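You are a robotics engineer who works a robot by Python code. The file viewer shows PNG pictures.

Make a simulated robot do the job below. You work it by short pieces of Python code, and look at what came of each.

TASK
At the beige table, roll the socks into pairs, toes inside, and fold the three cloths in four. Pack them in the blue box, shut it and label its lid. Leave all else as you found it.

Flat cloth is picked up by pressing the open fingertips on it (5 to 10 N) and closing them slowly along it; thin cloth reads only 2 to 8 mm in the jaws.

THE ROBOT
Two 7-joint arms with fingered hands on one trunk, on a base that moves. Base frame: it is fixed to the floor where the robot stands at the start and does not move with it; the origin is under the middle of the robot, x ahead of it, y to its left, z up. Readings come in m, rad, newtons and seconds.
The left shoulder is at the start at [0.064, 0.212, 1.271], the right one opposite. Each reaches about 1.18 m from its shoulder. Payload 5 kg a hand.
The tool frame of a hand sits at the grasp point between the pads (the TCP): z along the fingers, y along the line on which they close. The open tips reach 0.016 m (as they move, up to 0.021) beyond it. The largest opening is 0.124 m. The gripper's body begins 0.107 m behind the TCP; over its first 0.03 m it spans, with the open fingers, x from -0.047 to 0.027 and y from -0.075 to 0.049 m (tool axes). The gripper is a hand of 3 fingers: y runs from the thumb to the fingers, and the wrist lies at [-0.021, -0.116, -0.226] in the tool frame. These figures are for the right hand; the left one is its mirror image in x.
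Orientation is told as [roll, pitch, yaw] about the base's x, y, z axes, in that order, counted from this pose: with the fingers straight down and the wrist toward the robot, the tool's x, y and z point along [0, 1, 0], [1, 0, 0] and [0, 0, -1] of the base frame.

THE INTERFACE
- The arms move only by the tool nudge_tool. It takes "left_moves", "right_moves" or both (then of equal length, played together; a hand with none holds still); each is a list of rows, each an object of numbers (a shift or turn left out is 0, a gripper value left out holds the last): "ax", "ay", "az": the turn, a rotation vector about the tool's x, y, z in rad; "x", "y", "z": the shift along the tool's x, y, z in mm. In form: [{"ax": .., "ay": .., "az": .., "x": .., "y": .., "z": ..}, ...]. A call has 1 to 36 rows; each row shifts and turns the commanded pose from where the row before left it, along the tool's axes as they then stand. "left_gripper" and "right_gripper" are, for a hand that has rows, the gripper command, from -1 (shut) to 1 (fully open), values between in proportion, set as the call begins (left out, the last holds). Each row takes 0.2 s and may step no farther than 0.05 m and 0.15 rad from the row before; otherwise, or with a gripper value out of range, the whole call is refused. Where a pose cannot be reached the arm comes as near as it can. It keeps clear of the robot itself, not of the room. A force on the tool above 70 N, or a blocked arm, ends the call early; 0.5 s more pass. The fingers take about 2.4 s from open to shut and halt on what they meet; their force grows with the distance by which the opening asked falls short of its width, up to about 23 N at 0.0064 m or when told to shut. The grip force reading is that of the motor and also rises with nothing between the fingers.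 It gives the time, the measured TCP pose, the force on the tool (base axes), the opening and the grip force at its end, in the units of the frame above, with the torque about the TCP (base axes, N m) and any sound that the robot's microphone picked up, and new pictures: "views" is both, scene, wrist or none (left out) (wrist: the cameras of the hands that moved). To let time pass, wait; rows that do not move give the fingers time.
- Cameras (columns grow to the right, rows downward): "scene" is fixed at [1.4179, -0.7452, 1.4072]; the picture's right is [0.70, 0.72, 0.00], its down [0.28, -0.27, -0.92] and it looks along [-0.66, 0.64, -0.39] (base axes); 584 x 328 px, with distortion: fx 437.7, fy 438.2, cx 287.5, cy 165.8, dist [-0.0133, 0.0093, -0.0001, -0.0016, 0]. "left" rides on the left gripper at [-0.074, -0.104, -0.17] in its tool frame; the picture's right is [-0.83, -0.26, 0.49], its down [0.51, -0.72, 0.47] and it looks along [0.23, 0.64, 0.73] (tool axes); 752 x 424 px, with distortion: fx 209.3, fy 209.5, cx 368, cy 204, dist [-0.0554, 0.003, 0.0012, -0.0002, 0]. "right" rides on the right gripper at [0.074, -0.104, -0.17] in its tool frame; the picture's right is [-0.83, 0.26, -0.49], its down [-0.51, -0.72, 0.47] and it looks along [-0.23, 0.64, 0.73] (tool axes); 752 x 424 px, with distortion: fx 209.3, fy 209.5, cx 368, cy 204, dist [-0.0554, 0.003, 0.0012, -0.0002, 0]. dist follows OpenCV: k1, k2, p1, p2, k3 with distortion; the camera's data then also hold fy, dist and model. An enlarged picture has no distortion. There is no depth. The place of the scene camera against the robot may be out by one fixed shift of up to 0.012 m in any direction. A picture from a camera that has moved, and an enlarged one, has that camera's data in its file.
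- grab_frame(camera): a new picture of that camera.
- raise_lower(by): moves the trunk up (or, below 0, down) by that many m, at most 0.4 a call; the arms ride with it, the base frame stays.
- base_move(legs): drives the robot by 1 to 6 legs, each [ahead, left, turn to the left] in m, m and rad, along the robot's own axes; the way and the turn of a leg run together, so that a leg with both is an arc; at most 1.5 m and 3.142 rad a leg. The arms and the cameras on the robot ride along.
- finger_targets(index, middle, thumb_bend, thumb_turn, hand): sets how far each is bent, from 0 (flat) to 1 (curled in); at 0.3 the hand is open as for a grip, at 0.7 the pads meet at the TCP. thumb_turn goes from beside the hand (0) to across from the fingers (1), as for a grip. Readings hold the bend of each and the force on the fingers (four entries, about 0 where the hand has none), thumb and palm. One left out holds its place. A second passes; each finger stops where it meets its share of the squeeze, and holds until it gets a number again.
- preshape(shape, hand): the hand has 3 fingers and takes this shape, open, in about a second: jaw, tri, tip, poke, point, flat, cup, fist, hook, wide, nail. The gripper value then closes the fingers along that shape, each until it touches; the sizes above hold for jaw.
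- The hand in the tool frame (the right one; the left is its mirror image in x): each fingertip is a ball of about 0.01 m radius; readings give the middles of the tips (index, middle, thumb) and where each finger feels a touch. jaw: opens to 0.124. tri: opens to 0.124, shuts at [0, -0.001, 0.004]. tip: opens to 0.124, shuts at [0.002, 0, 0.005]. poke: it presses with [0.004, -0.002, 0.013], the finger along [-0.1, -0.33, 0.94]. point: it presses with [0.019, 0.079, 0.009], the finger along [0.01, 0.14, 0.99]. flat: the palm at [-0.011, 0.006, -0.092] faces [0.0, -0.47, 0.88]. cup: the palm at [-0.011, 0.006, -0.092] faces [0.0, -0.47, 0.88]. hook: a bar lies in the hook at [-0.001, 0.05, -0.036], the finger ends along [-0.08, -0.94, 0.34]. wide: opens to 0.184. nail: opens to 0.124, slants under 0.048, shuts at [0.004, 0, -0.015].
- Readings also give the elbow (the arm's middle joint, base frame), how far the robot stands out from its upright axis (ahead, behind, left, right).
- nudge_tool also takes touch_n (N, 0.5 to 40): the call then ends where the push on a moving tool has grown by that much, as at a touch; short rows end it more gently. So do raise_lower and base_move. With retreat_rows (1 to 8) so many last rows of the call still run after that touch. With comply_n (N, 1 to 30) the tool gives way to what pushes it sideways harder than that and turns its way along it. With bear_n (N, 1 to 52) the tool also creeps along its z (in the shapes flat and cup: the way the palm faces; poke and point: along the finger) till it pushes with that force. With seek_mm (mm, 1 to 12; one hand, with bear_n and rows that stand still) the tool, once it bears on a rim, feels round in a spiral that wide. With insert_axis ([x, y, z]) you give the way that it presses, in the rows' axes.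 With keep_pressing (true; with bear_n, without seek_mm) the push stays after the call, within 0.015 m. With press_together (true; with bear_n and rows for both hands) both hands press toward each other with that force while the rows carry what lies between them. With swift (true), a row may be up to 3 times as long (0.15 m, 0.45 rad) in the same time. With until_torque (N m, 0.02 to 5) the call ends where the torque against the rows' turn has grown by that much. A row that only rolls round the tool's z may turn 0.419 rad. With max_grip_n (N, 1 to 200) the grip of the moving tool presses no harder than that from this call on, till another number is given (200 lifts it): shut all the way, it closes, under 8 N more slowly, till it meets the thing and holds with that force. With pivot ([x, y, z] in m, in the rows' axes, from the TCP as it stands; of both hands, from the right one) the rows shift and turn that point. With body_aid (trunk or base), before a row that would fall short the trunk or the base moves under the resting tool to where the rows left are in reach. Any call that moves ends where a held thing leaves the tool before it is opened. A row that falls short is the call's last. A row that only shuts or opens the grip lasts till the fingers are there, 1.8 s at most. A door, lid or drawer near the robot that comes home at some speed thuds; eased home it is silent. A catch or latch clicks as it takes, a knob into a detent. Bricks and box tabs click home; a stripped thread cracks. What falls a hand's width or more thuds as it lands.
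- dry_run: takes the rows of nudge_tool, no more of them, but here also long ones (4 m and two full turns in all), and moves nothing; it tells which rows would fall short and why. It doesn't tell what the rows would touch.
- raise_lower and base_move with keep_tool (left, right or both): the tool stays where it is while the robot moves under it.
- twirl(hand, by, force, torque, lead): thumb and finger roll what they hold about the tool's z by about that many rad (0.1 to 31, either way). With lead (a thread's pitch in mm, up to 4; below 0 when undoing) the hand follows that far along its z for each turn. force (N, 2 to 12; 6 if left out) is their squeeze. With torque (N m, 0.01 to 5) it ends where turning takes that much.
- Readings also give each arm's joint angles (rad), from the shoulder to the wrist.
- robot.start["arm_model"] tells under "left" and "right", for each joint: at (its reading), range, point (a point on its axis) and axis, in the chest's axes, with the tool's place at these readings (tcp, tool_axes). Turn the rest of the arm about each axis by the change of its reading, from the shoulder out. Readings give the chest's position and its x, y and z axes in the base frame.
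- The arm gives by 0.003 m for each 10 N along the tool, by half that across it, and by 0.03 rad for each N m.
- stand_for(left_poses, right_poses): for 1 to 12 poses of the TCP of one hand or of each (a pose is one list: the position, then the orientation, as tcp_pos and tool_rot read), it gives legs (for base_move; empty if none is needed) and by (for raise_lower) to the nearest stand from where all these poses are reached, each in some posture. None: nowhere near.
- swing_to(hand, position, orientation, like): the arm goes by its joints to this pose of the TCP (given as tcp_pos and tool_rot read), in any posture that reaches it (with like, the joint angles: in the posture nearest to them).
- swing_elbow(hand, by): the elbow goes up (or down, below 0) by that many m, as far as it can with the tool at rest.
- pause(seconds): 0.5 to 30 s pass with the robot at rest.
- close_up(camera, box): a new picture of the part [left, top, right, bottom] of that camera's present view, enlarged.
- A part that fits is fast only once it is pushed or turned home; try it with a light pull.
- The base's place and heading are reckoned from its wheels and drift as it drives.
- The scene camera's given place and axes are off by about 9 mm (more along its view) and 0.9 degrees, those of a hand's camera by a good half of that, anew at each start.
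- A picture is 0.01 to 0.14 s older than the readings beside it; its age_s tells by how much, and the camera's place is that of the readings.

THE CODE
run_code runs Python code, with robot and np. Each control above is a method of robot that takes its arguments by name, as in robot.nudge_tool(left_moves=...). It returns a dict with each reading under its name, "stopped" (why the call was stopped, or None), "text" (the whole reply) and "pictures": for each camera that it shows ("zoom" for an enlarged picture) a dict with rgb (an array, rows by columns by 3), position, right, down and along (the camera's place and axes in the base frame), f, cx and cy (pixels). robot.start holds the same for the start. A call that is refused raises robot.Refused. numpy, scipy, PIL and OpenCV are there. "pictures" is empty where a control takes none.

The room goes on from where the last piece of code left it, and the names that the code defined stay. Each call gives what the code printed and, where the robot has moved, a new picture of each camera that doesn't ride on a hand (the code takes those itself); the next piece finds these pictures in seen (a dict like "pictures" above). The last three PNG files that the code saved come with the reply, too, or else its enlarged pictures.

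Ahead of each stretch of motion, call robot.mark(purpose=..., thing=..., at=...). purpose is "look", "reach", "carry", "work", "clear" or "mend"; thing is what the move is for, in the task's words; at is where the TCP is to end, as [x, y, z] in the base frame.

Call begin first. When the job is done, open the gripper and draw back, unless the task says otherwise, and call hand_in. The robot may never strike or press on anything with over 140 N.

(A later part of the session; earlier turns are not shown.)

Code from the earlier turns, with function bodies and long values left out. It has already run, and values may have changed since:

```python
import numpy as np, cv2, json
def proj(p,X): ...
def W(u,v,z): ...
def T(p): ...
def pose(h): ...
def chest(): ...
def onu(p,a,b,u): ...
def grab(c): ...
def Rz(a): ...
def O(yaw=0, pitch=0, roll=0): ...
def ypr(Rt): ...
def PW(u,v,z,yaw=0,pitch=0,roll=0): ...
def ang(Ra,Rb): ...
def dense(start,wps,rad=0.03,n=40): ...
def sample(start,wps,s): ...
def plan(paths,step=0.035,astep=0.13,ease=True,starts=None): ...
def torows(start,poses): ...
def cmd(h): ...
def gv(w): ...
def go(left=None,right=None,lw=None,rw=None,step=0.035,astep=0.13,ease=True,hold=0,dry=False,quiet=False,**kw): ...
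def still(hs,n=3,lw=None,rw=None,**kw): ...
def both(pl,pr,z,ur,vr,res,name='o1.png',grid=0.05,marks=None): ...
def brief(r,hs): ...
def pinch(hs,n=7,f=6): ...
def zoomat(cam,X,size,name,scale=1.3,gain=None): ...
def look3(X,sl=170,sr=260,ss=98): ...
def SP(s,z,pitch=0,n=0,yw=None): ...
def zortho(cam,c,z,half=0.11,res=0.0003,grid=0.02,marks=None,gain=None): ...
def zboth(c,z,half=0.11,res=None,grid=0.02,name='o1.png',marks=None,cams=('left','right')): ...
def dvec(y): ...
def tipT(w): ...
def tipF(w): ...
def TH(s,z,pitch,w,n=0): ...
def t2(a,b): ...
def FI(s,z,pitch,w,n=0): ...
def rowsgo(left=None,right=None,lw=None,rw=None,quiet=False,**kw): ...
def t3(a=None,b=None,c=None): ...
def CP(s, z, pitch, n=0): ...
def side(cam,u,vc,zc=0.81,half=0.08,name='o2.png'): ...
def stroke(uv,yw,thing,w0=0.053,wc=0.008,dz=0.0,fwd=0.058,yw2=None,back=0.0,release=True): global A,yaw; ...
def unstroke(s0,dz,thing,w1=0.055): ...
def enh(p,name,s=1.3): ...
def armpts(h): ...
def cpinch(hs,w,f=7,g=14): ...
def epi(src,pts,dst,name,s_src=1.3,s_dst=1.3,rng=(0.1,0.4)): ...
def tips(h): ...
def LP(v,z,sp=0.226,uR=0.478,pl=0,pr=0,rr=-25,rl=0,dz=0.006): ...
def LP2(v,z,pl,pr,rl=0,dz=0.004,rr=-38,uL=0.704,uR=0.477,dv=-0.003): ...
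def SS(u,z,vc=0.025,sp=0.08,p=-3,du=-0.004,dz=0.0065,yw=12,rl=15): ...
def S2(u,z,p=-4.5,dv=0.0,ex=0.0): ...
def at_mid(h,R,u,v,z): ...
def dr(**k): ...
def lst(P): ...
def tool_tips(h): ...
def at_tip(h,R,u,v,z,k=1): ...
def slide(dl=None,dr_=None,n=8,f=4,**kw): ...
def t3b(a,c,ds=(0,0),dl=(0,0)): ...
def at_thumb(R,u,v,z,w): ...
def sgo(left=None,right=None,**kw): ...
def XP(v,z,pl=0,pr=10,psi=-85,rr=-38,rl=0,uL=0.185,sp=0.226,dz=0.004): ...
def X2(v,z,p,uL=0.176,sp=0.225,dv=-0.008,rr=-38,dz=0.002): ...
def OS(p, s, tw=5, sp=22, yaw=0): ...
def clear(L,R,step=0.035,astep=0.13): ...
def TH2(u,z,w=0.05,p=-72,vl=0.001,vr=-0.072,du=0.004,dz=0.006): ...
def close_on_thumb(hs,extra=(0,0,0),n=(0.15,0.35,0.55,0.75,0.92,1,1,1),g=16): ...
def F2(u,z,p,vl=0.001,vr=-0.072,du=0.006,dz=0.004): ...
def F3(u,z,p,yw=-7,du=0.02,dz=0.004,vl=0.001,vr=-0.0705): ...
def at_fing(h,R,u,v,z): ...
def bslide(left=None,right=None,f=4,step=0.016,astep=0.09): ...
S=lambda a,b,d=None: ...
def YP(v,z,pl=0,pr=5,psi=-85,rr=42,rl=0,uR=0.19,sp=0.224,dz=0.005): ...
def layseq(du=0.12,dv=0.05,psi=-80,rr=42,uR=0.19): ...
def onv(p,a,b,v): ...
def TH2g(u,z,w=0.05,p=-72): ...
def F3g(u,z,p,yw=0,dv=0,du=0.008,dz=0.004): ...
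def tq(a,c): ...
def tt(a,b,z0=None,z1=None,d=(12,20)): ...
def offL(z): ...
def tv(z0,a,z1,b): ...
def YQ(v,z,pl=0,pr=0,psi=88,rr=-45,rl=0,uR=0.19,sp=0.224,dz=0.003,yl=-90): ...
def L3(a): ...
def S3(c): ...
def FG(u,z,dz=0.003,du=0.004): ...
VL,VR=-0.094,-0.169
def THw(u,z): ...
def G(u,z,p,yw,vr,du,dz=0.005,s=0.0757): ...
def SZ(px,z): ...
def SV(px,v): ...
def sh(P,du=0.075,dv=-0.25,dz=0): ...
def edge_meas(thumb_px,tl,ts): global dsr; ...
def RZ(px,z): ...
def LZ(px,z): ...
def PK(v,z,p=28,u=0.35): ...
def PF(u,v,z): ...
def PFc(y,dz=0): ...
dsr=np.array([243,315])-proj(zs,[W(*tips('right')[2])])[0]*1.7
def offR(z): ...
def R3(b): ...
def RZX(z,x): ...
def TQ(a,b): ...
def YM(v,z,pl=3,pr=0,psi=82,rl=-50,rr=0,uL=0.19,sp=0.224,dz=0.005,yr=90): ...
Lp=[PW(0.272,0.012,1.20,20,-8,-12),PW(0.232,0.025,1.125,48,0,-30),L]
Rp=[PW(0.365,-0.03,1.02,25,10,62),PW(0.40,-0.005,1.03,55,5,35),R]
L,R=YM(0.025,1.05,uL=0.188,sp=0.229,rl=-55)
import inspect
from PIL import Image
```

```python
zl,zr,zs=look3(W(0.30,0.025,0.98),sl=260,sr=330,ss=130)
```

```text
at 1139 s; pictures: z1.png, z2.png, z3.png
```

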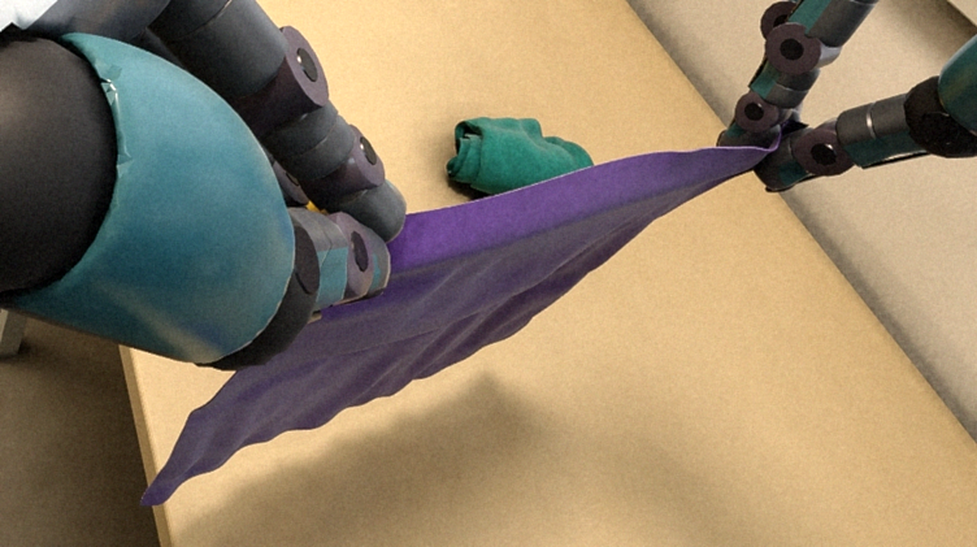

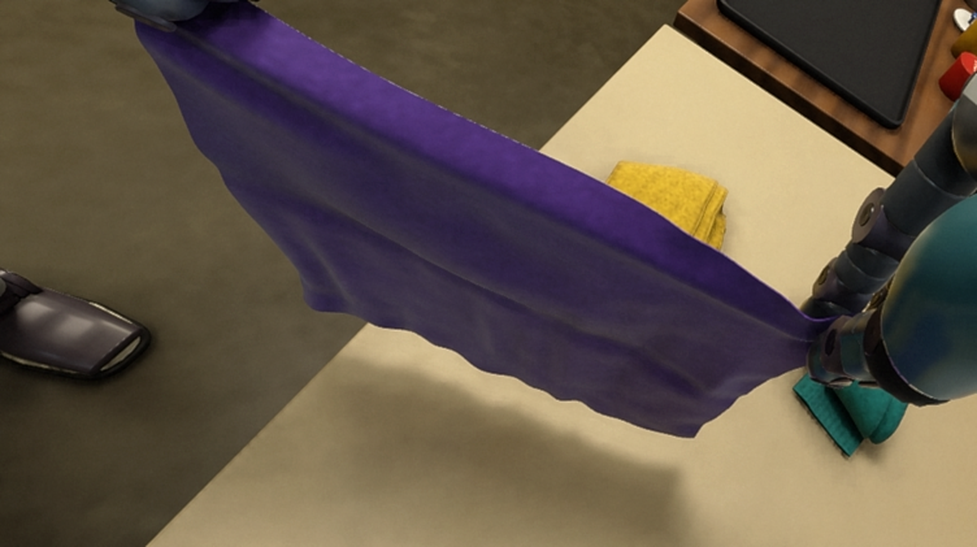

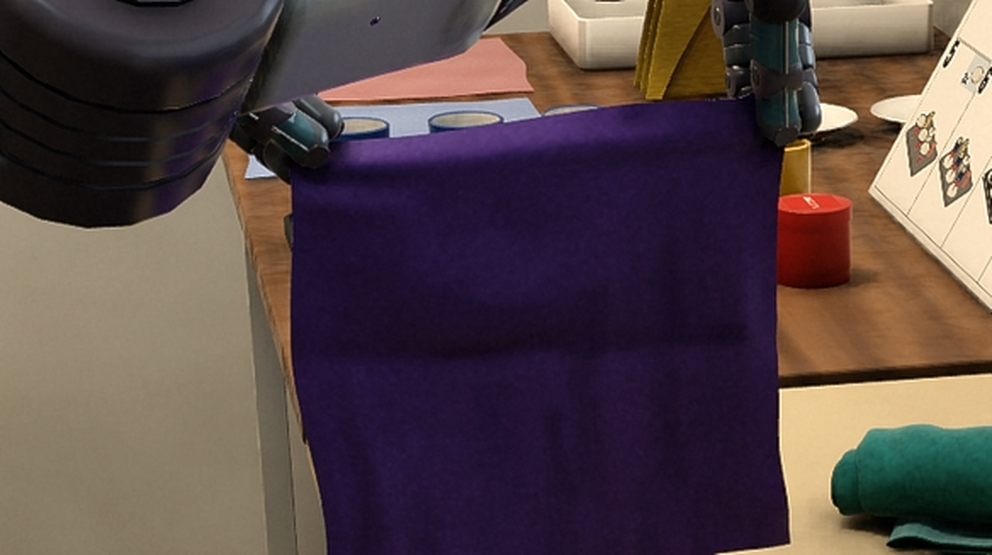

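```python
def Y2(v,z,pl=3,pr=0,psi=82,rl=-55,uL=0.180,sp=0.227,**k): return YM(v,z,pl,pr,psi,rl,0,uL,sp,**k)
seq=[Y2(0.04,1.022),Y2(0.028,0.995),Y2(-0.03,0.985),Y2(-0.135,0.90)]
L=[s[0] for s in seq]; R=[s[1] for s in seq]
print(dr(left=L,right=R,step=[0.015,0.015,0.02,0.02]))
robot.mark(purpose='work',thing='purple cloth',at=list(L[-1][0]))
r=sgo(left=L,right=R,step=[0.015,0.015,0.02,0.02])
zboth((0.29,-0.04),0.785,half=0.16)
zs=zoomat('scene',W(0.3,-0.05,0.83),150,'z3.png',1.7)
```

```text
15 rows: every row is in reach
t=1142.7 stopped=None
 left: [ 0.1797 -0.1361  0.9063] ypr=[ 82.    2.9 -54.9] F=[ 5.  -0.8  0.8] w=0.0 gf=16.6 ff=[0.1, 0.0, 0.0, 0.0, 0.1, 0.1] elb=[-0.3   0.11  0.9 ] q=[ 0.2   0.02 -0.88  1.92 -1.01 -1.68  2.42]
 right: [ 0.4066 -0.135   0.9013] ypr=[90.  -0.1  0. ] F=[-3.8  2.4 -3.1] w=0.0 gf=16.1 ff=[0.0, 0.0, 0.0, 0.0, 0.0, 0.0] elb=[ 0.03 -0.44  1.11] q=[ 1.04  0.36 -0.82  1.14  1.39 -1.36 -1.11] 
  err left [-0.3 -1.1  1.3] 0.1
  err right [-0.4 -0.   1.3] 0.1
at 1143 s; pictures: scene, o1.png, z3.png
```

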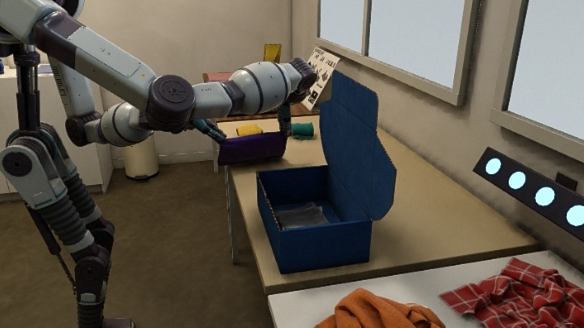

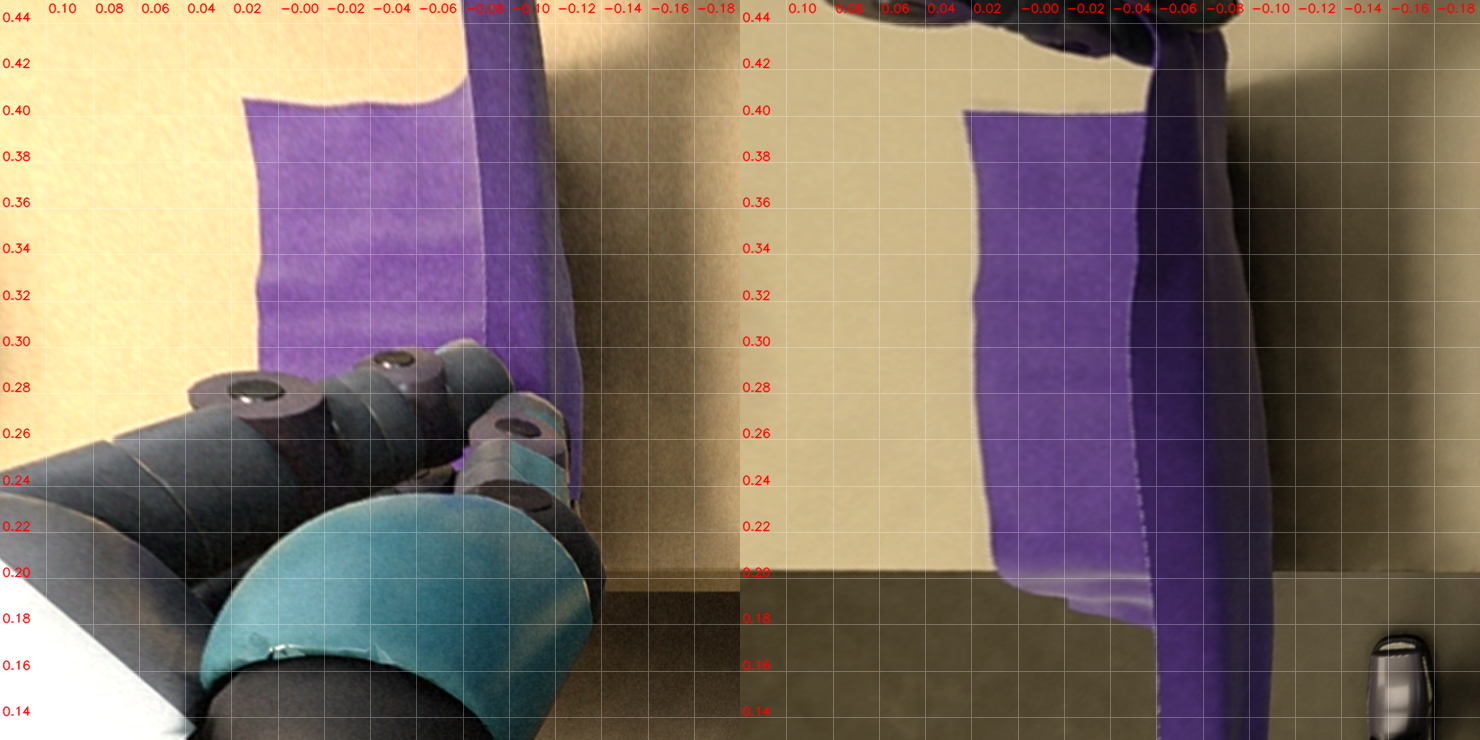

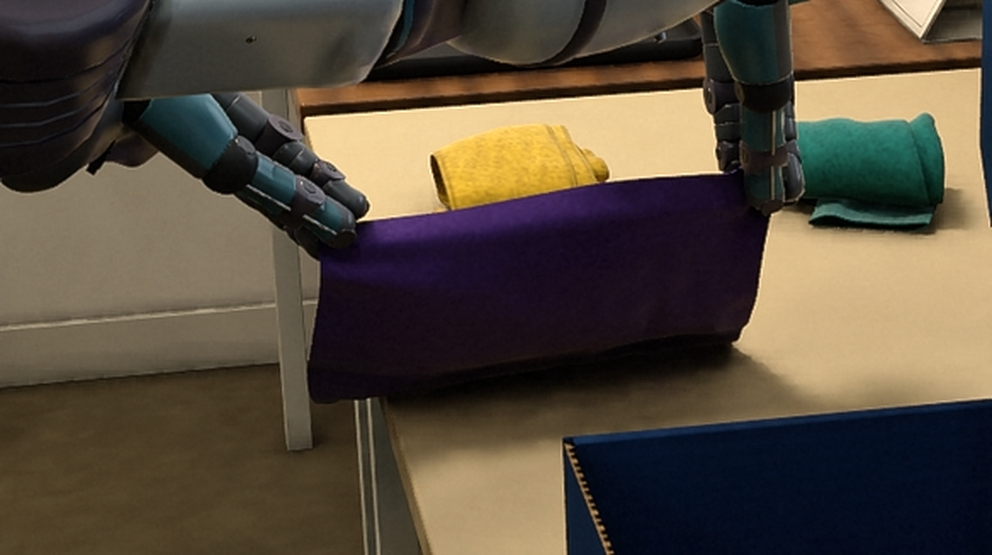

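```python
seq=[Y2(-0.06,0.872,pl=19,pr=19,psi=86,uL=0.178,sp=0.226),Y2(-0.004,0.82,pl=30,pr=30,psi=90,uL=0.177,sp=0.226)]
L=[s[0] for s in seq]; R=[s[1] for s in seq]
print(dr(left=L,right=R,step=0.018), clear(L,R))
robot.mark(purpose='work',thing='purple cloth',at=list(L[-1][0]))
r=sgo(left=L,right=R,step=0.018)
print(tips('left').round(4),tips('right').round(4))
zboth((0.29,-0.04),0.787,half=0.16)
zs=zoomat('scene',W(0.3,-0.05,0.80),130,'z3.png',1.7)
zr=zoomat('right',W(0.3,0.0,0.80),330,'z2.png')
```

```text
10 rows: every row is in reach [np.float64(0.227), np.float64(0.226), np.float64(0.226), np.float64(0.226), np.float64(0.226), np.float64(0.226)]
t=1145.6 stopped=None
 left: [ 0.177  -0.004   0.8241] ypr=[ 89.7  29.9 -55.3] F=[ 4.3 -1.2  0.5] w=0.0 gf=16.3 ff=[0.0, 0.0, 0.1, 0.1, 0.0, 0.0] elb=[-0.38  0.2   0.9 ] q=[ 0.01  0.18 -0.56  2.05 -0.6  -1.39  2.71]
 right: [ 0.4031 -0.0032  0.8191] ypr=[89.9 29.9  0.1] F=[-4.   2.1 -3.9] w=0.0 gf=16.3 ff=[0.1, 0.1, 0.1, 0.0, 0.0, 0.1] elb=[ 0.07 -0.25  1.14] q=[ 1.19 -0.02 -1.14  0.77  1.   -1.38 -0.88] 
  err left [ 0.  -0.  -0.9] 0.3
  err right [ 0.1  0.8 -0.9] 0.2
[[ 0.1858  0.0014  0.8258]
 [ 0.1722 -0.0102  0.8087]
 [ 0.179  -0.0104  0.8252]] [[ 0.3937 -0.001   0.8109]
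 [ 0.4179 -0.0035  0.8121]
 [ 0.4046 -0.0107  0.8185]]
at 1146 s; pictures: scene, o1.png, z3.png, z2.png
```

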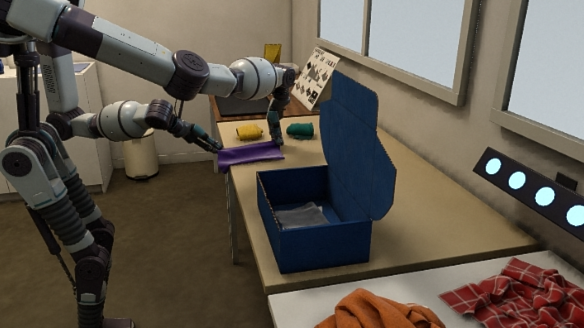

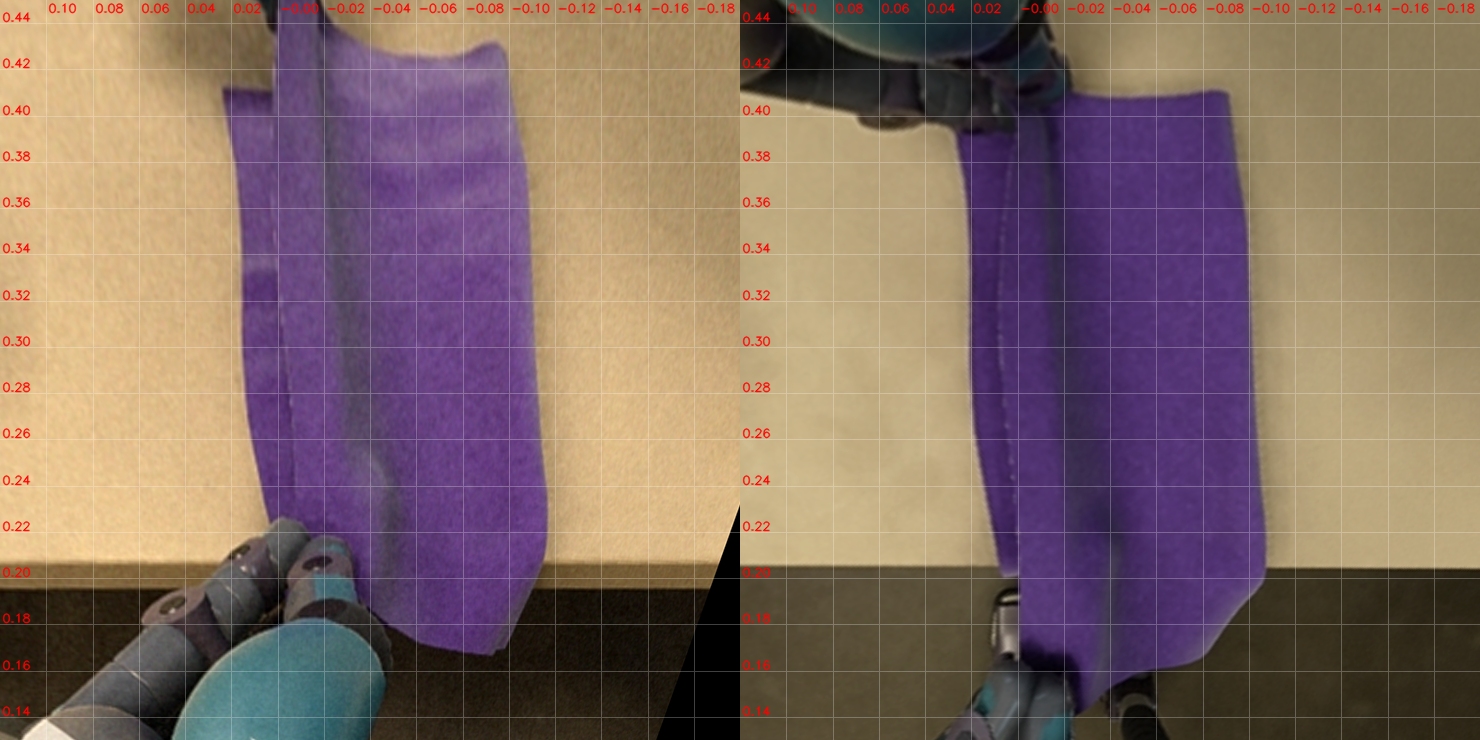

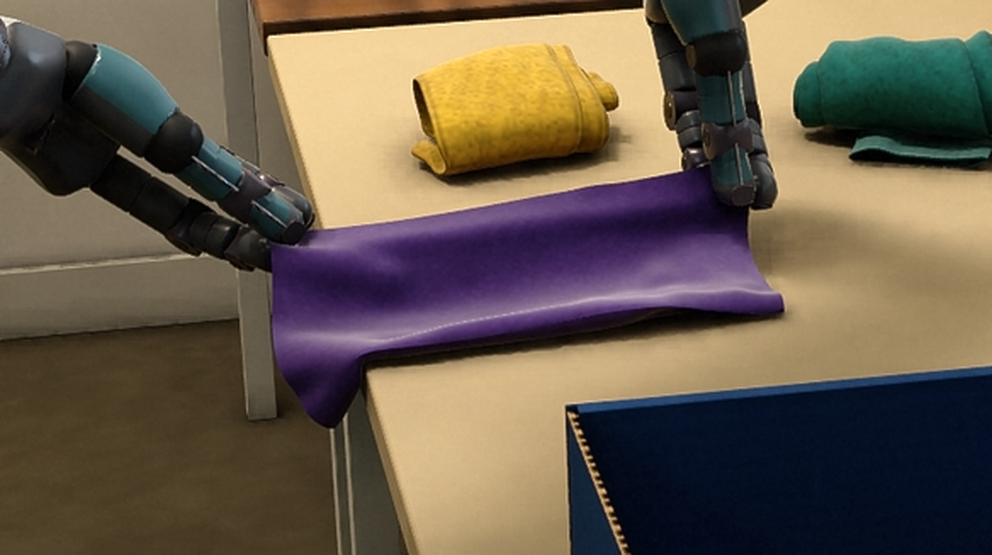

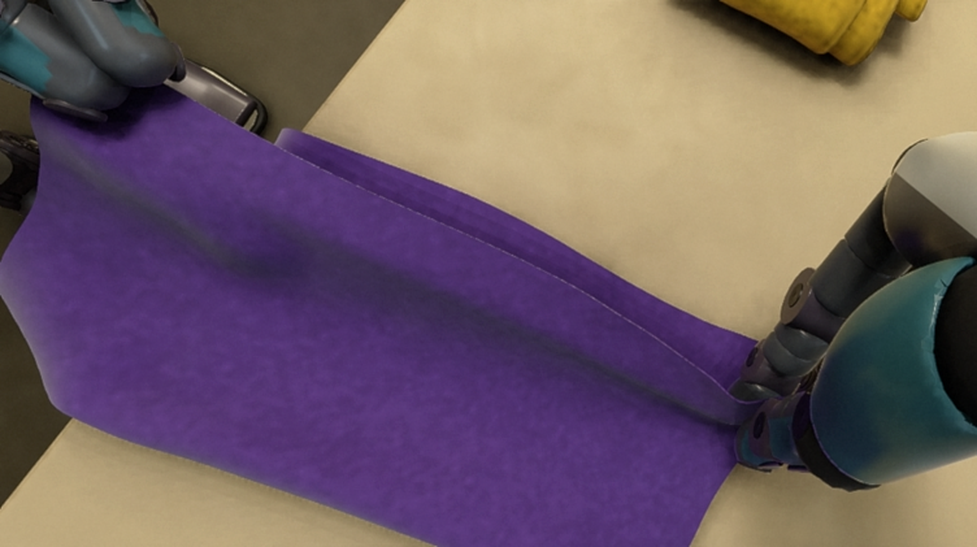

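```python
L=[PW(0.177,0.001,0.808,90,30,-55)]; R=[PW(0.4015,0.012,0.806,90,30,0)]
robot.mark(purpose='work',thing='purple cloth',at=list(L[-1][0]))
r=sgo(left=L,right=R,step=0.009)
zboth((0.29,-0.04),0.787,half=0.16)
zs=zoomat('scene',W(0.3,-0.05,0.80),130,'z3.png',1.7)
```

```text
t=1147.0 stopped=None
 left: [0.1767 0.0008 0.8076] ypr=[ 90.1  30.2 -54.7] F=[ 4.3 -1.2  0.8] w=0.0 gf=15.9 ff=[0.0, 0.0, 0.0, 0.1, 0.0, 0.1] elb=[-0.38  0.2   0.9 ] q=[ 0.    0.19 -0.56  2.02 -0.58 -1.36  2.73]
 right: [0.4019 0.0115 0.8063] ypr=[89.8 30.  -0.1] F=[-3.7  1.5 -4.1] w=0.0 gf=15.8 ff=[0.0, 0.0, 0.0, 0.0, 0.0, 0.1] elb=[ 0.08 -0.24  1.16] q=[ 1.23 -0.04 -1.26  0.7   1.1  -1.31 -0.87] 
  err left [-0.3 -0.2 -0.4] 0.3
  err right [ 0.4 -0.5  0.3] 0.2
at 1147 s; pictures: scene, o1.png, z3.png
```

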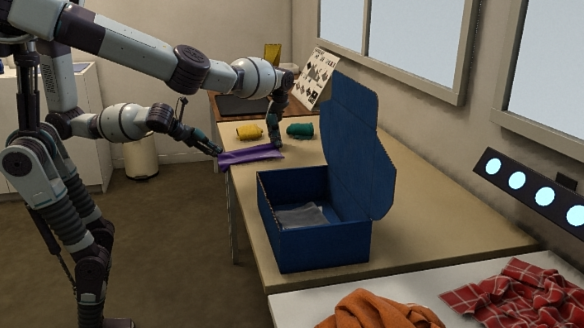

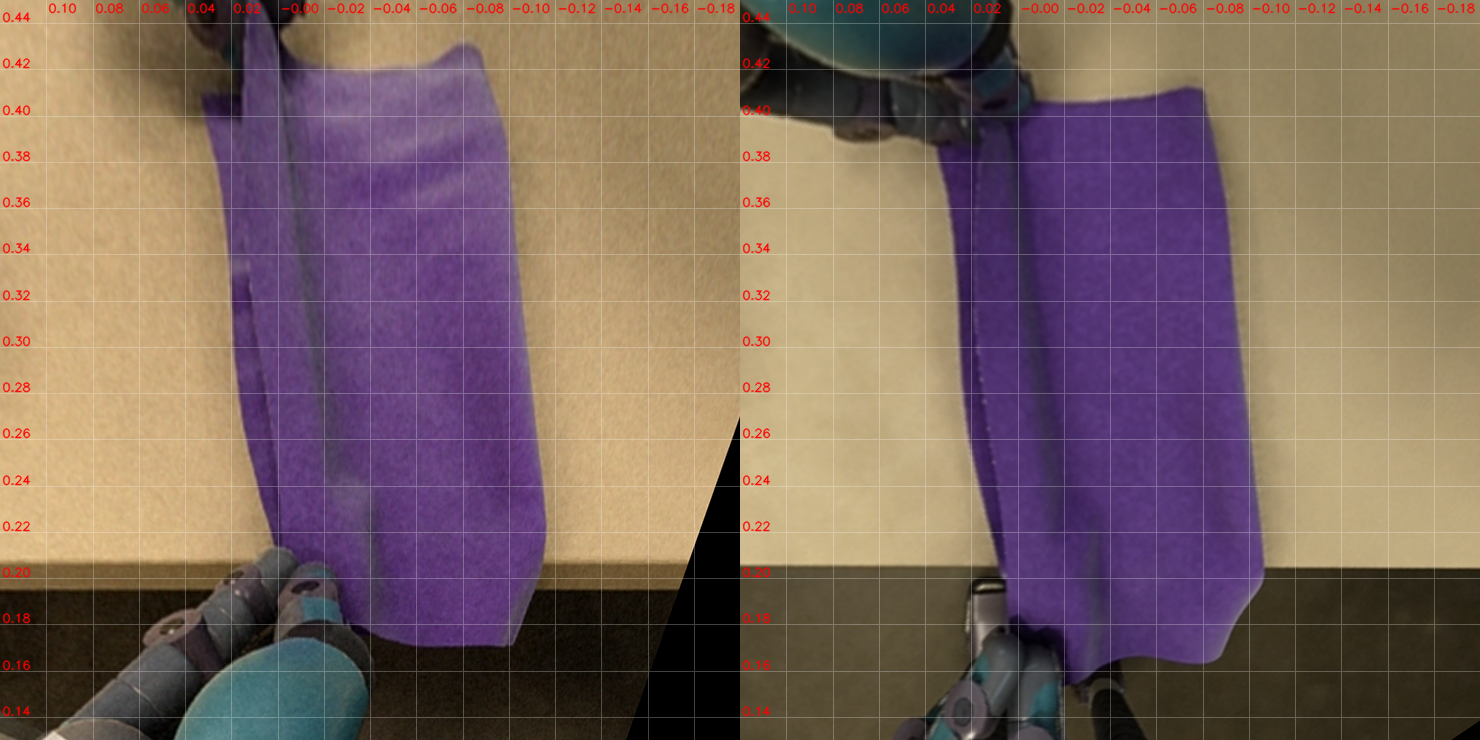

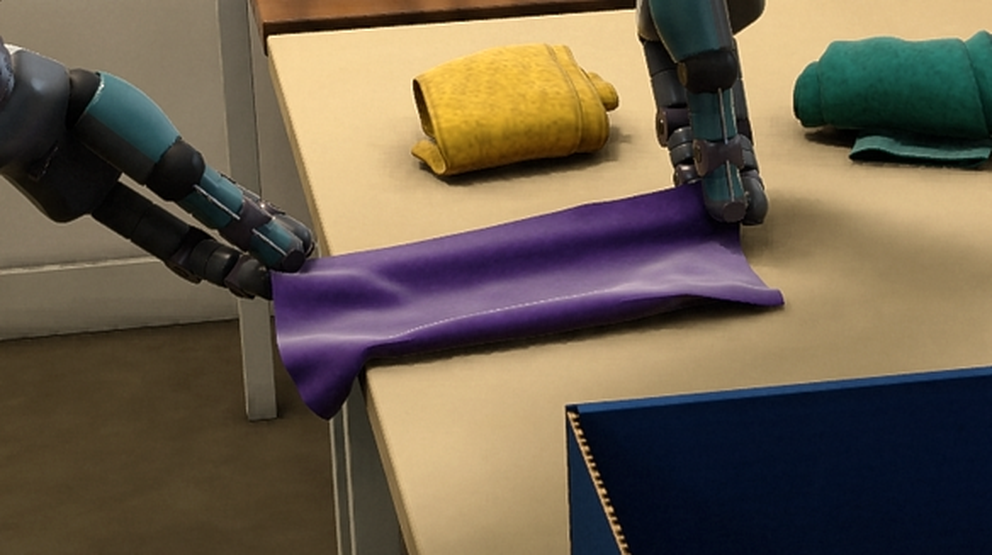

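```python
robot.mark(purpose='clear',thing='purple cloth',at=list(W(0.16,0.04,0.83)))
still(['left','right'],2,lw=0.022,rw=0.022)
L=[PW(0.172,0.018,0.811,90,30,-55),PW(0.160,0.04,0.825,90,28,-55)]
R=[PW(0.4025,0.028,0.811,90,30,0),PW(0.404,0.047,0.83,90,28,0)]
r=sgo(left=L,right=R,step=0.014)
zboth((0.29,-0.04),0.785,half=0.16)
zs=zoomat('scene',W(0.3,-0.05,0.80),130,'z3.png',1.7)
```

```text
t=1149.2 stopped=None
 left: [ 0.1771 -0.0005  0.8075] ypr=[ 90.1  30.3 -54.6] F=[ 2.8 -1.2  0.7] w=0.0192 gf=0.0 ff=[0.0, 0.0, 0.1, 0.0, 0.1, 0.1] elb=[-0.38  0.2   0.9 ] q=[ 0.    0.19 -0.56  2.02 -0.58 -1.36  2.72]
 right: [0.4018 0.0115 0.8059] ypr=[89.9 30.  -0.1] F=[-2.2  2.1 -4.3] w=0.0237 gf=0.0 ff=[0.1, 0.0, 0.0, 0.0, 0.0, 0.1] elb=[ 0.08 -0.24  1.16] q=[ 1.22 -0.04 -1.26  0.7   1.1  -1.31 -0.87] 
t=1150.8 stopped=None
 left: [0.16   0.0405 0.825 ] ypr=[ 90.2  28.2 -55.1] F=[ 2.6 -1.3  0.7] w=0.0192 gf=0.1 ff=[0.1, 0.1, 0.0, 0.0, 0.0, 0.0] elb=[-0.41  0.22  0.91] q=[-0.05  0.23 -0.5   2.1  -0.58 -1.37  2.68]
 right: [0.4048 0.0468 0.8298] ypr=[90.  28.3 -0. ] F=[-2.1  2.1 -4. ] w=0.0237 gf=0.0 ff=[0.0, 0.1, 0.0, 0.1, 0.0, 0.0] elb=[ 0.09 -0.22  1.19] q=[ 1.31 -0.08 -1.41  0.67  1.28 -1.26 -0.84] 
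  err left [-0.   0.5  0. ] 0.3
  err right [ 0.8 -0.2 -0.2] 0.3
at 1151 s; pictures: scene, o1.png, z3.png
```

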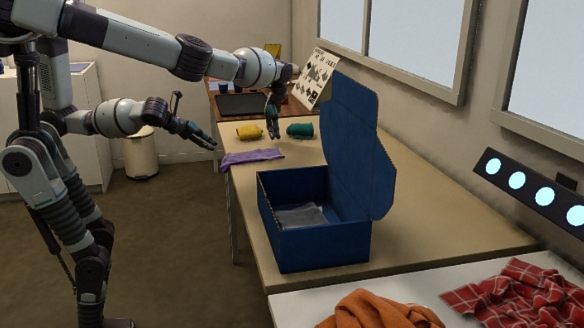

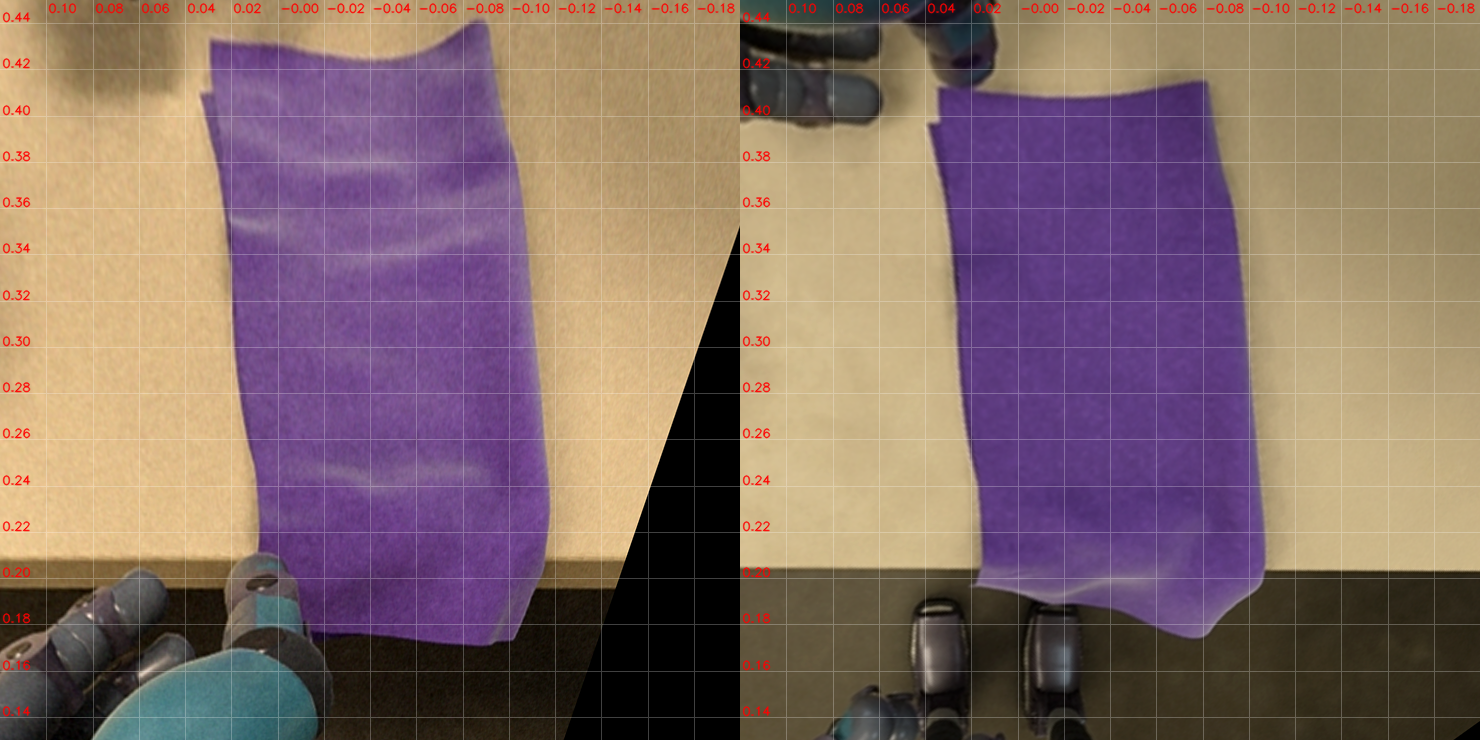

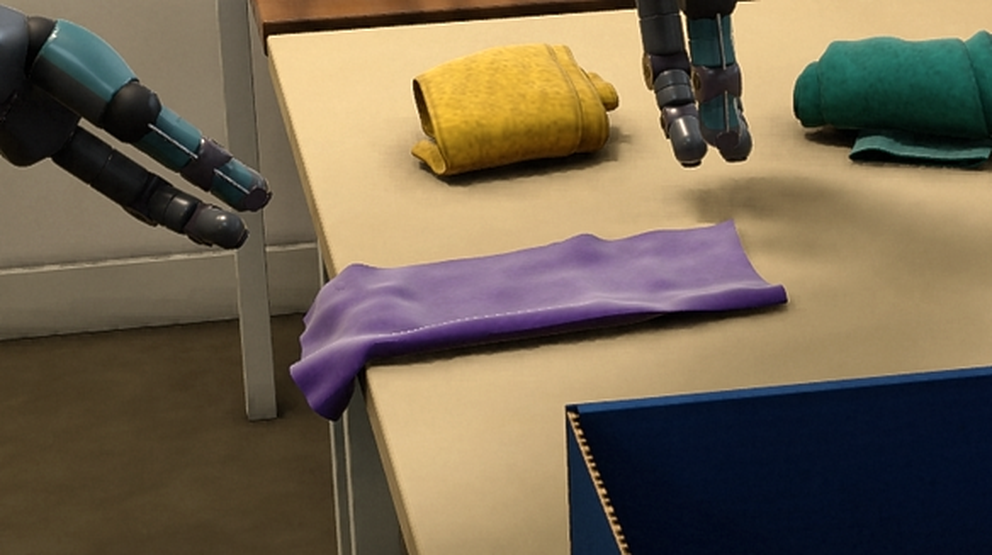

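```python
print(VL,VR,offL,offR,dsr)
VL,VR=-0.011,-0.084
PL,PR=TH2g(0.148,0.738)
print(T(PL[0]),ypr(PL[1]),T(PR[0]),ypr(PR[1]))
```

```text
-0.094 -0.169 <function offL at 0x7eff6ee5d940> <function offR at 0x7eff6ee5f060> [ 49.5123 -18.3801]
[ 0.1605 -0.013   0.7792] [-15.8 -71.3  -7. ] [ 0.1565 -0.082   0.7732] [ 15.8 -71.3   7. ]
at 1151 s; pictures: none, as the robot has not moved
```

```python
def mid(A,B,f,pos): 
    p,Rr=sample(A,[B],f); return (W(*pos),Rr)
A=pose('left');B=pose('right')
L=[mid(A,PL,0.3,(0.135,0.06,0.84)),mid(A,PL,0.65,(0.125,0.045,0.83)),mid(A,PL,0.93,(0.135,0.01,0.80)),PL]
R=[mid(B,PR,0.25,(0.365,0.0,0.885)),mid(B,PR,0.6,(0.25,-0.085,0.89)),mid(B,PR,0.92,(0.145,-0.10,0.825)),PR]
print(dr(left=L,right=R)); print([float(x) for x in clear(L,R)])
pl,st=plan({'left':L,'right':R})
for (p1,R1),(p2,R2) in zip(pl['left'],pl['right']):
    f=lambda p,Rr:[T(p+Rr@np.array(t)).round(3) for t in ([0,0.036,0.004],[0,-0.036,0.004])]
    print(f(p1,R1),f(p2,R2))
```

```text
19 rows: every row is in reach
[0.243, 0.241, 0.24, 0.24, 0.241, 0.237, 0.225, 0.214, 0.205, 0.198, 0.192, 0.184, 0.165, 0.148, 0.133, 0.121, 0.109, 0.081, 0.069]
[array([0.162, 0.074, 0.809]), array([0.16 , 0.009, 0.84 ])] [array([0.402, 0.073, 0.816]), array([0.4  , 0.008, 0.847])]
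[array([0.16 , 0.079, 0.816]), array([0.152, 0.011, 0.839])] [array([0.397, 0.065, 0.829]), array([ 0.39 , -0.002,  0.855])]
[array([0.157, 0.084, 0.822]), array([0.145, 0.014, 0.838])] [array([0.391, 0.057, 0.842]), array([ 0.38 , -0.011,  0.863])]
[array([0.154, 0.088, 0.829]), array([0.138, 0.018, 0.837])] [array([0.385, 0.048, 0.856]), array([ 0.371, -0.02 ,  0.871])]
[array([0.152, 0.091, 0.836]), array([0.132, 0.022, 0.836])] [array([0.38 , 0.04 , 0.869]), array([ 0.362, -0.029,  0.879])]
[array([0.15 , 0.092, 0.842]), array([0.126, 0.024, 0.834])] [array([0.37 , 0.029, 0.88 ]), array([ 0.348, -0.04 ,  0.883])]
[array([0.15 , 0.088, 0.844]), array([0.123, 0.023, 0.828])] [array([0.353, 0.015, 0.884]), array([ 0.328, -0.053,  0.88 ])]
[array([0.149, 0.084, 0.846]), array([0.12 , 0.022, 0.823])] [array([ 0.335, -0.   ,  0.889]), array([ 0.307, -0.066,  0.877])]
[array([0.149, 0.079, 0.848]), array([0.117, 0.022, 0.817])] [array([ 0.317, -0.016,  0.894]), array([ 0.287, -0.078,  0.874])]
[array([0.148, 0.074, 0.85 ]), array([0.115, 0.022, 0.812])] [array([ 0.299, -0.031,  0.898]), array([ 0.267, -0.09 ,  0.872])]
[array([0.146, 0.068, 0.852]), array([0.113, 0.023, 0.807])] [array([ 0.281, -0.048,  0.903]), array([ 0.248, -0.102,  0.869])]
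[array([0.146, 0.061, 0.852]), array([0.113, 0.022, 0.801])] [array([ 0.262, -0.06 ,  0.903]), array([ 0.228, -0.11 ,  0.862])]
[array([0.148, 0.051, 0.849]), array([0.115, 0.019, 0.793])] [array([ 0.242, -0.066,  0.894]), array([ 0.208, -0.109,  0.847])]
[array([0.149, 0.041, 0.845]), array([0.117, 0.015, 0.785])] [array([ 0.222, -0.072,  0.884]), array([ 0.189, -0.109,  0.832])]
[array([0.15 , 0.03 , 0.841]), array([0.12 , 0.012, 0.778])] [array([ 0.201, -0.078,  0.875]), array([ 0.17 , -0.108,  0.817])]
[array([0.151, 0.019, 0.836]), array([0.123, 0.009, 0.771])] [array([ 0.18 , -0.085,  0.864]), array([ 0.151, -0.107,  0.803])]
[array([0.154, 0.008, 0.83 ]), array([0.128, 0.005, 0.763])] [array([ 0.163, -0.089,  0.851]), array([ 0.136, -0.104,  0.786])]
[array([ 0.168, -0.009,  0.818]), array([ 0.145, -0.006,  0.75 ])] [array([ 0.168, -0.081,  0.821]), array([ 0.145, -0.091,  0.754])]
[array([ 0.175, -0.018,  0.812]), array([ 0.153, -0.011,  0.744])] [array([ 0.171, -0.077,  0.806]), array([ 0.149, -0.084,  0.738])]
at 1151 s; pictures: scene
```

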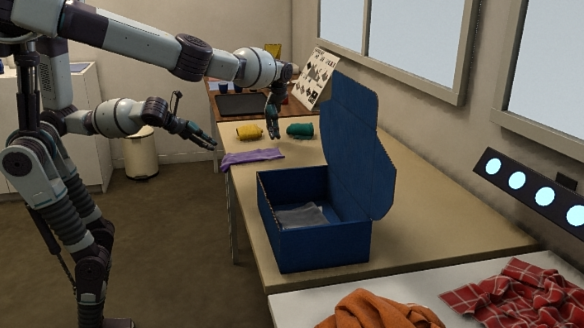

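```python
R[2]=mid(B,PR,0.92,(0.14,-0.10,0.83))
robot.mark(purpose='reach',thing='purple cloth',at=list(PL[0]))
r=sgo(left=L,right=R,lw=0.05,rw=0.05)
print(tips('left').round(4),tips('right').round(4))
zl,zr,zs=look3(W(0.19,-0.045,0.77),sl=230,sr=230,ss=80)
```

```text
t=1155.7 stopped=None
 left: [ 0.1598 -0.0131  0.7788] ypr=[-16.  -71.4  -6.7] F=[1.4 1.  0.3] w=0.0455 gf=0.1 ff=[0.0, 0.0, 0.0, 0.0, 0.0, 0.0] elb=[-0.3   0.39  0.97] q=[ 0.21  0.64 -1.04  1.6  -2.08 -0.96  2.58]
 right: [ 0.156  -0.0821  0.7736] ypr=[ 15.4 -71.4   7.3] F=[0.1 0.8 0. ] w=0.0492 gf=0.1 ff=[0.1, 0.0, 0.0, 0.1, 0.0, 0.1] elb=[-0.46 -0.32  0.91] q=[-0.16  0.09 -0.3   1.57 -0.1   0.64  0.13] 
  err left [-0.8 -0.1 -0.4] 0.1
  err right [-0.6 -0.1  0.4] 0.2
[[ 0.171  -0.0263  0.8104]
 [ 0.181  -0.0034  0.8099]
 [ 0.1528 -0.0114  0.7445]] [[ 0.1672 -0.0696  0.8045]
 [ 0.1777 -0.0932  0.8049]
 [ 0.1473 -0.0837  0.7397]]
at 1156 s; pictures: scene, z1.png, z2.png, z3.png
```

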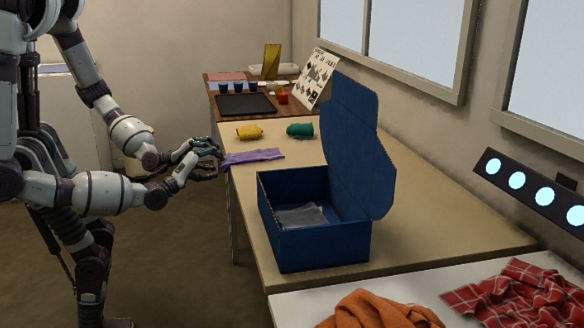

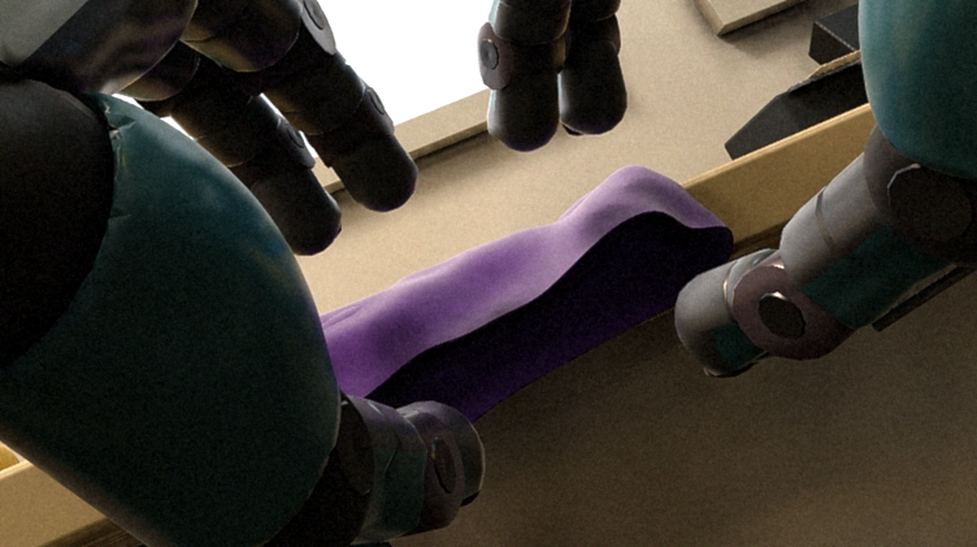

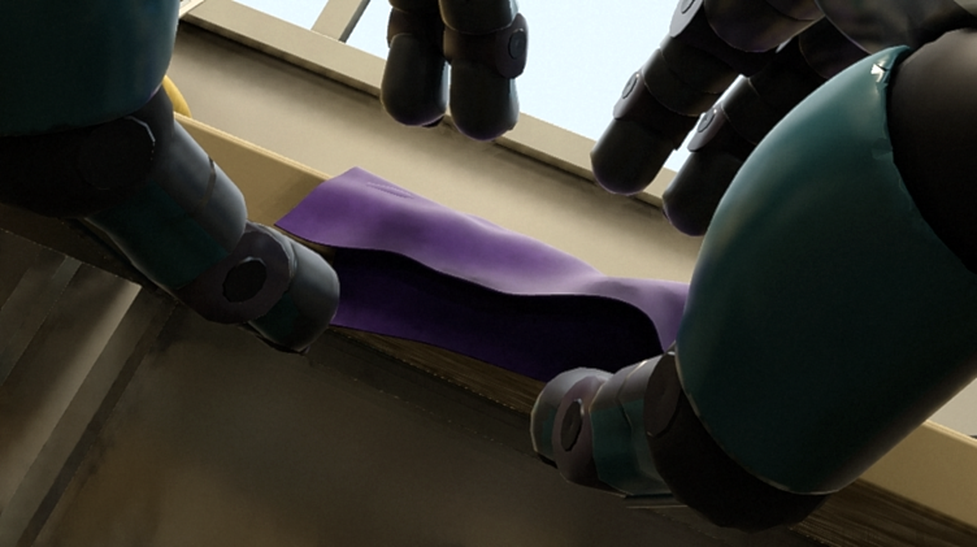

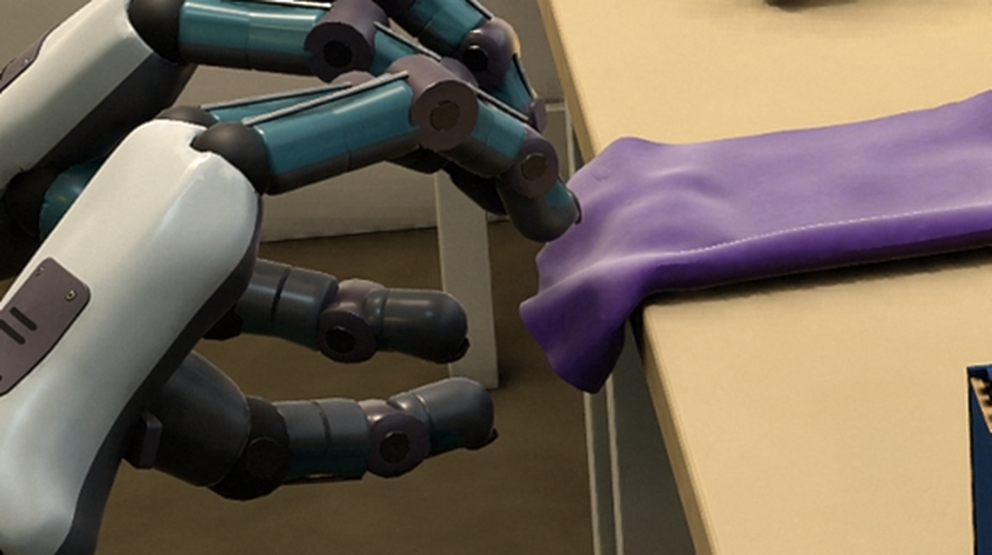

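```python
print('thumb R in scene',proj(zs,[W(*tips('right')[2])])[0]*1.7,'thumb L',proj(zs,[W(*tips('left')[2])])[0]*1.7)
```

```text
thumb R in scene [376.8604 442.6017] thumb L [375.7446 334.8727]
at 1156 s; pictures: none, as the robot has not moved
```

```python
dsr=np.array([461,408])-proj(zs,[W(*tips('right')[2])])[0]*1.7
print(dsr)
print('top tip fold side',t3(L3((650,211)),R3((610,298)),S3((520,305))))
print('bottom tip fold side',t3(L3((715,275)),None,S3((597,390))))
for px in [(597,390),(520,305),(537,258)]:
    print(px,[SV(px,v) for v in (-0.10,-0.085,-0.06,-0.04)])
def RV(px,v): q=R3(px); return T(onv(zr,q[0]/1.3,q[1]/1.3,v)).round(4)
def RU(px,u): q=R3(px); return T(onu(zr,q[0]/1.3,q[1]/1.3,u)).round(4)
def LU(px,u): q=L3(px); return T(onu(zl,q[0]/1.3,q[1]/1.3,u)).round(4)
print('table top edge',RU((250,148),0.204),RU((900,410),0.204),LU((780,150),0.207))
for px in [(277,227),(340,247),(420,262),(500,292),(600,296)]: print('top',px,RU(px,0.18),RU(px,0.19))
for px in [(335,325),(430,345),(545,380)]: print('bot',px,RU(px,0.19),RU(px,0.20))
```

```text
[ 84.1396 -34.6017]
top tip fold side (array([ 0.1656, -0.0826,  0.771 ]), [0.0049, 0.0046, 0.0014])
bottom tip fold side (array([ 0.1867, -0.1029,  0.7527]), [0.0028, 0.0028])
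(597, 390) [array([ 0.1868, -0.1   ,  0.7484]), array([ 0.1879, -0.085 ,  0.7419]), array([ 0.1897, -0.06  ,  0.7309]), array([ 0.1911, -0.04  ,  0.7221])]
(520, 305) [array([ 0.1659, -0.1   ,  0.7781]), array([ 0.1668, -0.085 ,  0.7718]), array([ 0.1683, -0.06  ,  0.7614]), array([ 0.1694, -0.04  ,  0.753 ])]
(537, 258) [array([ 0.1718, -0.1   ,  0.7926]), array([ 0.1728, -0.085 ,  0.7864]), array([ 0.1743, -0.06  ,  0.7762]), array([ 0.1756, -0.04  ,  0.768 ])]
table top edge [0.204  0.0424 0.7746] [ 0.204  -0.1659  0.7757] [ 0.207  -0.1485  0.784 ]
top (277, 227) [0.18   0.012  0.7539] [0.19   0.0162 0.7548]
top (340, 247) [ 0.18   -0.0063  0.7554] [ 0.19   -0.0029  0.7564]
top (420, 262) [ 0.18   -0.0279  0.7598] [ 0.19   -0.0254  0.761 ]
top (500, 292) [ 0.18   -0.0511  0.7606] [ 0.19   -0.0496  0.7618]
top (600, 296) [ 0.18   -0.0761  0.7696] [ 0.19   -0.0757  0.7712]
bot (335, 325) [ 0.19   -0.0119  0.737 ] [ 0.2    -0.0088  0.7371]
bot (430, 345) [ 0.19   -0.038   0.7418] [ 0.2    -0.036   0.7422]
bot (545, 380) [ 0.19   -0.0704  0.7451] [ 0.2    -0.0698  0.7456]
at 1156 s; pictures: none, as the robot has not moved
```

```python
pl_=[(0.175,0.724),(0.2015,0.724),(0.1995,0.731),(0.188,0.737),(0.179,0.7465),(0.175,0.757),(0.1755,0.7685),(0.181,0.772)]
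pr_=[(0.175,0.733),(0.199,0.734),(0.198,0.741),(0.1905,0.746),(0.184,0.7525),(0.179,0.76),(0.177,0.769),(0.181,0.772)]
wl,wr=0.062,0.054
L=[at_thumb(OS(-72,-1),u+0.004,VL,z+0.0055,wl) for u,z in pl_]; R=[at_thumb(OS(-72,1),u,VR,z,wr) for u,z in pr_]
robot.mark(purpose='reach',thing='purple cloth',at=list(L[-1][0]))
r=sgo(left=L[:2],right=R[:2],lw=wl,rw=wr,step=0.016)
print(tips('left').round(4),tips('right').round(4))
zl,zr,zs=look3(W(0.19,-0.045,0.77),sl=230,sr=230,ss=80)
```

```text
t=1157.3 stopped=None
 left: [ 0.2157 -0.0137  0.7712] ypr=[-15.9 -71.4  -6.8] F=[1.3 1.3 0.3] w=0.0581 gf=0.0 ff=[0.0, 0.0, 0.1, 0.0, 0.0, 0.0] elb=[-0.26  0.37  0.97] q=[ 0.3   0.6  -1.05  1.49 -2.08 -0.94  2.64]
 right: [ 0.2082 -0.0815  0.7708] ypr=[ 15.4 -71.4   7.3] F=[ 0.1  1.  -0.1] w=0.0533 gf=0.1 ff=[0.0, 0.1, 0.0, 0.0, 0.0, 0.0] elb=[-0.41 -0.32  0.9 ] q=[-0.05  0.08 -0.3   1.48 -0.09  0.63  0.15] 
  err left [-0.2 -0.2  0.8] 0.1
  err right [ 0.   0.3 -0.3] 0.2
[[ 0.2292 -0.027   0.8077]
 [ 0.2381 -0.0044  0.8082]
 [ 0.2065 -0.0115  0.7319]] [[ 0.22   -0.069   0.8031]
 [ 0.2296 -0.0911  0.8043]
 [ 0.1999 -0.0837  0.7352]]
at 1157 s; pictures: scene, z1.png, z2.png, z3.png
```

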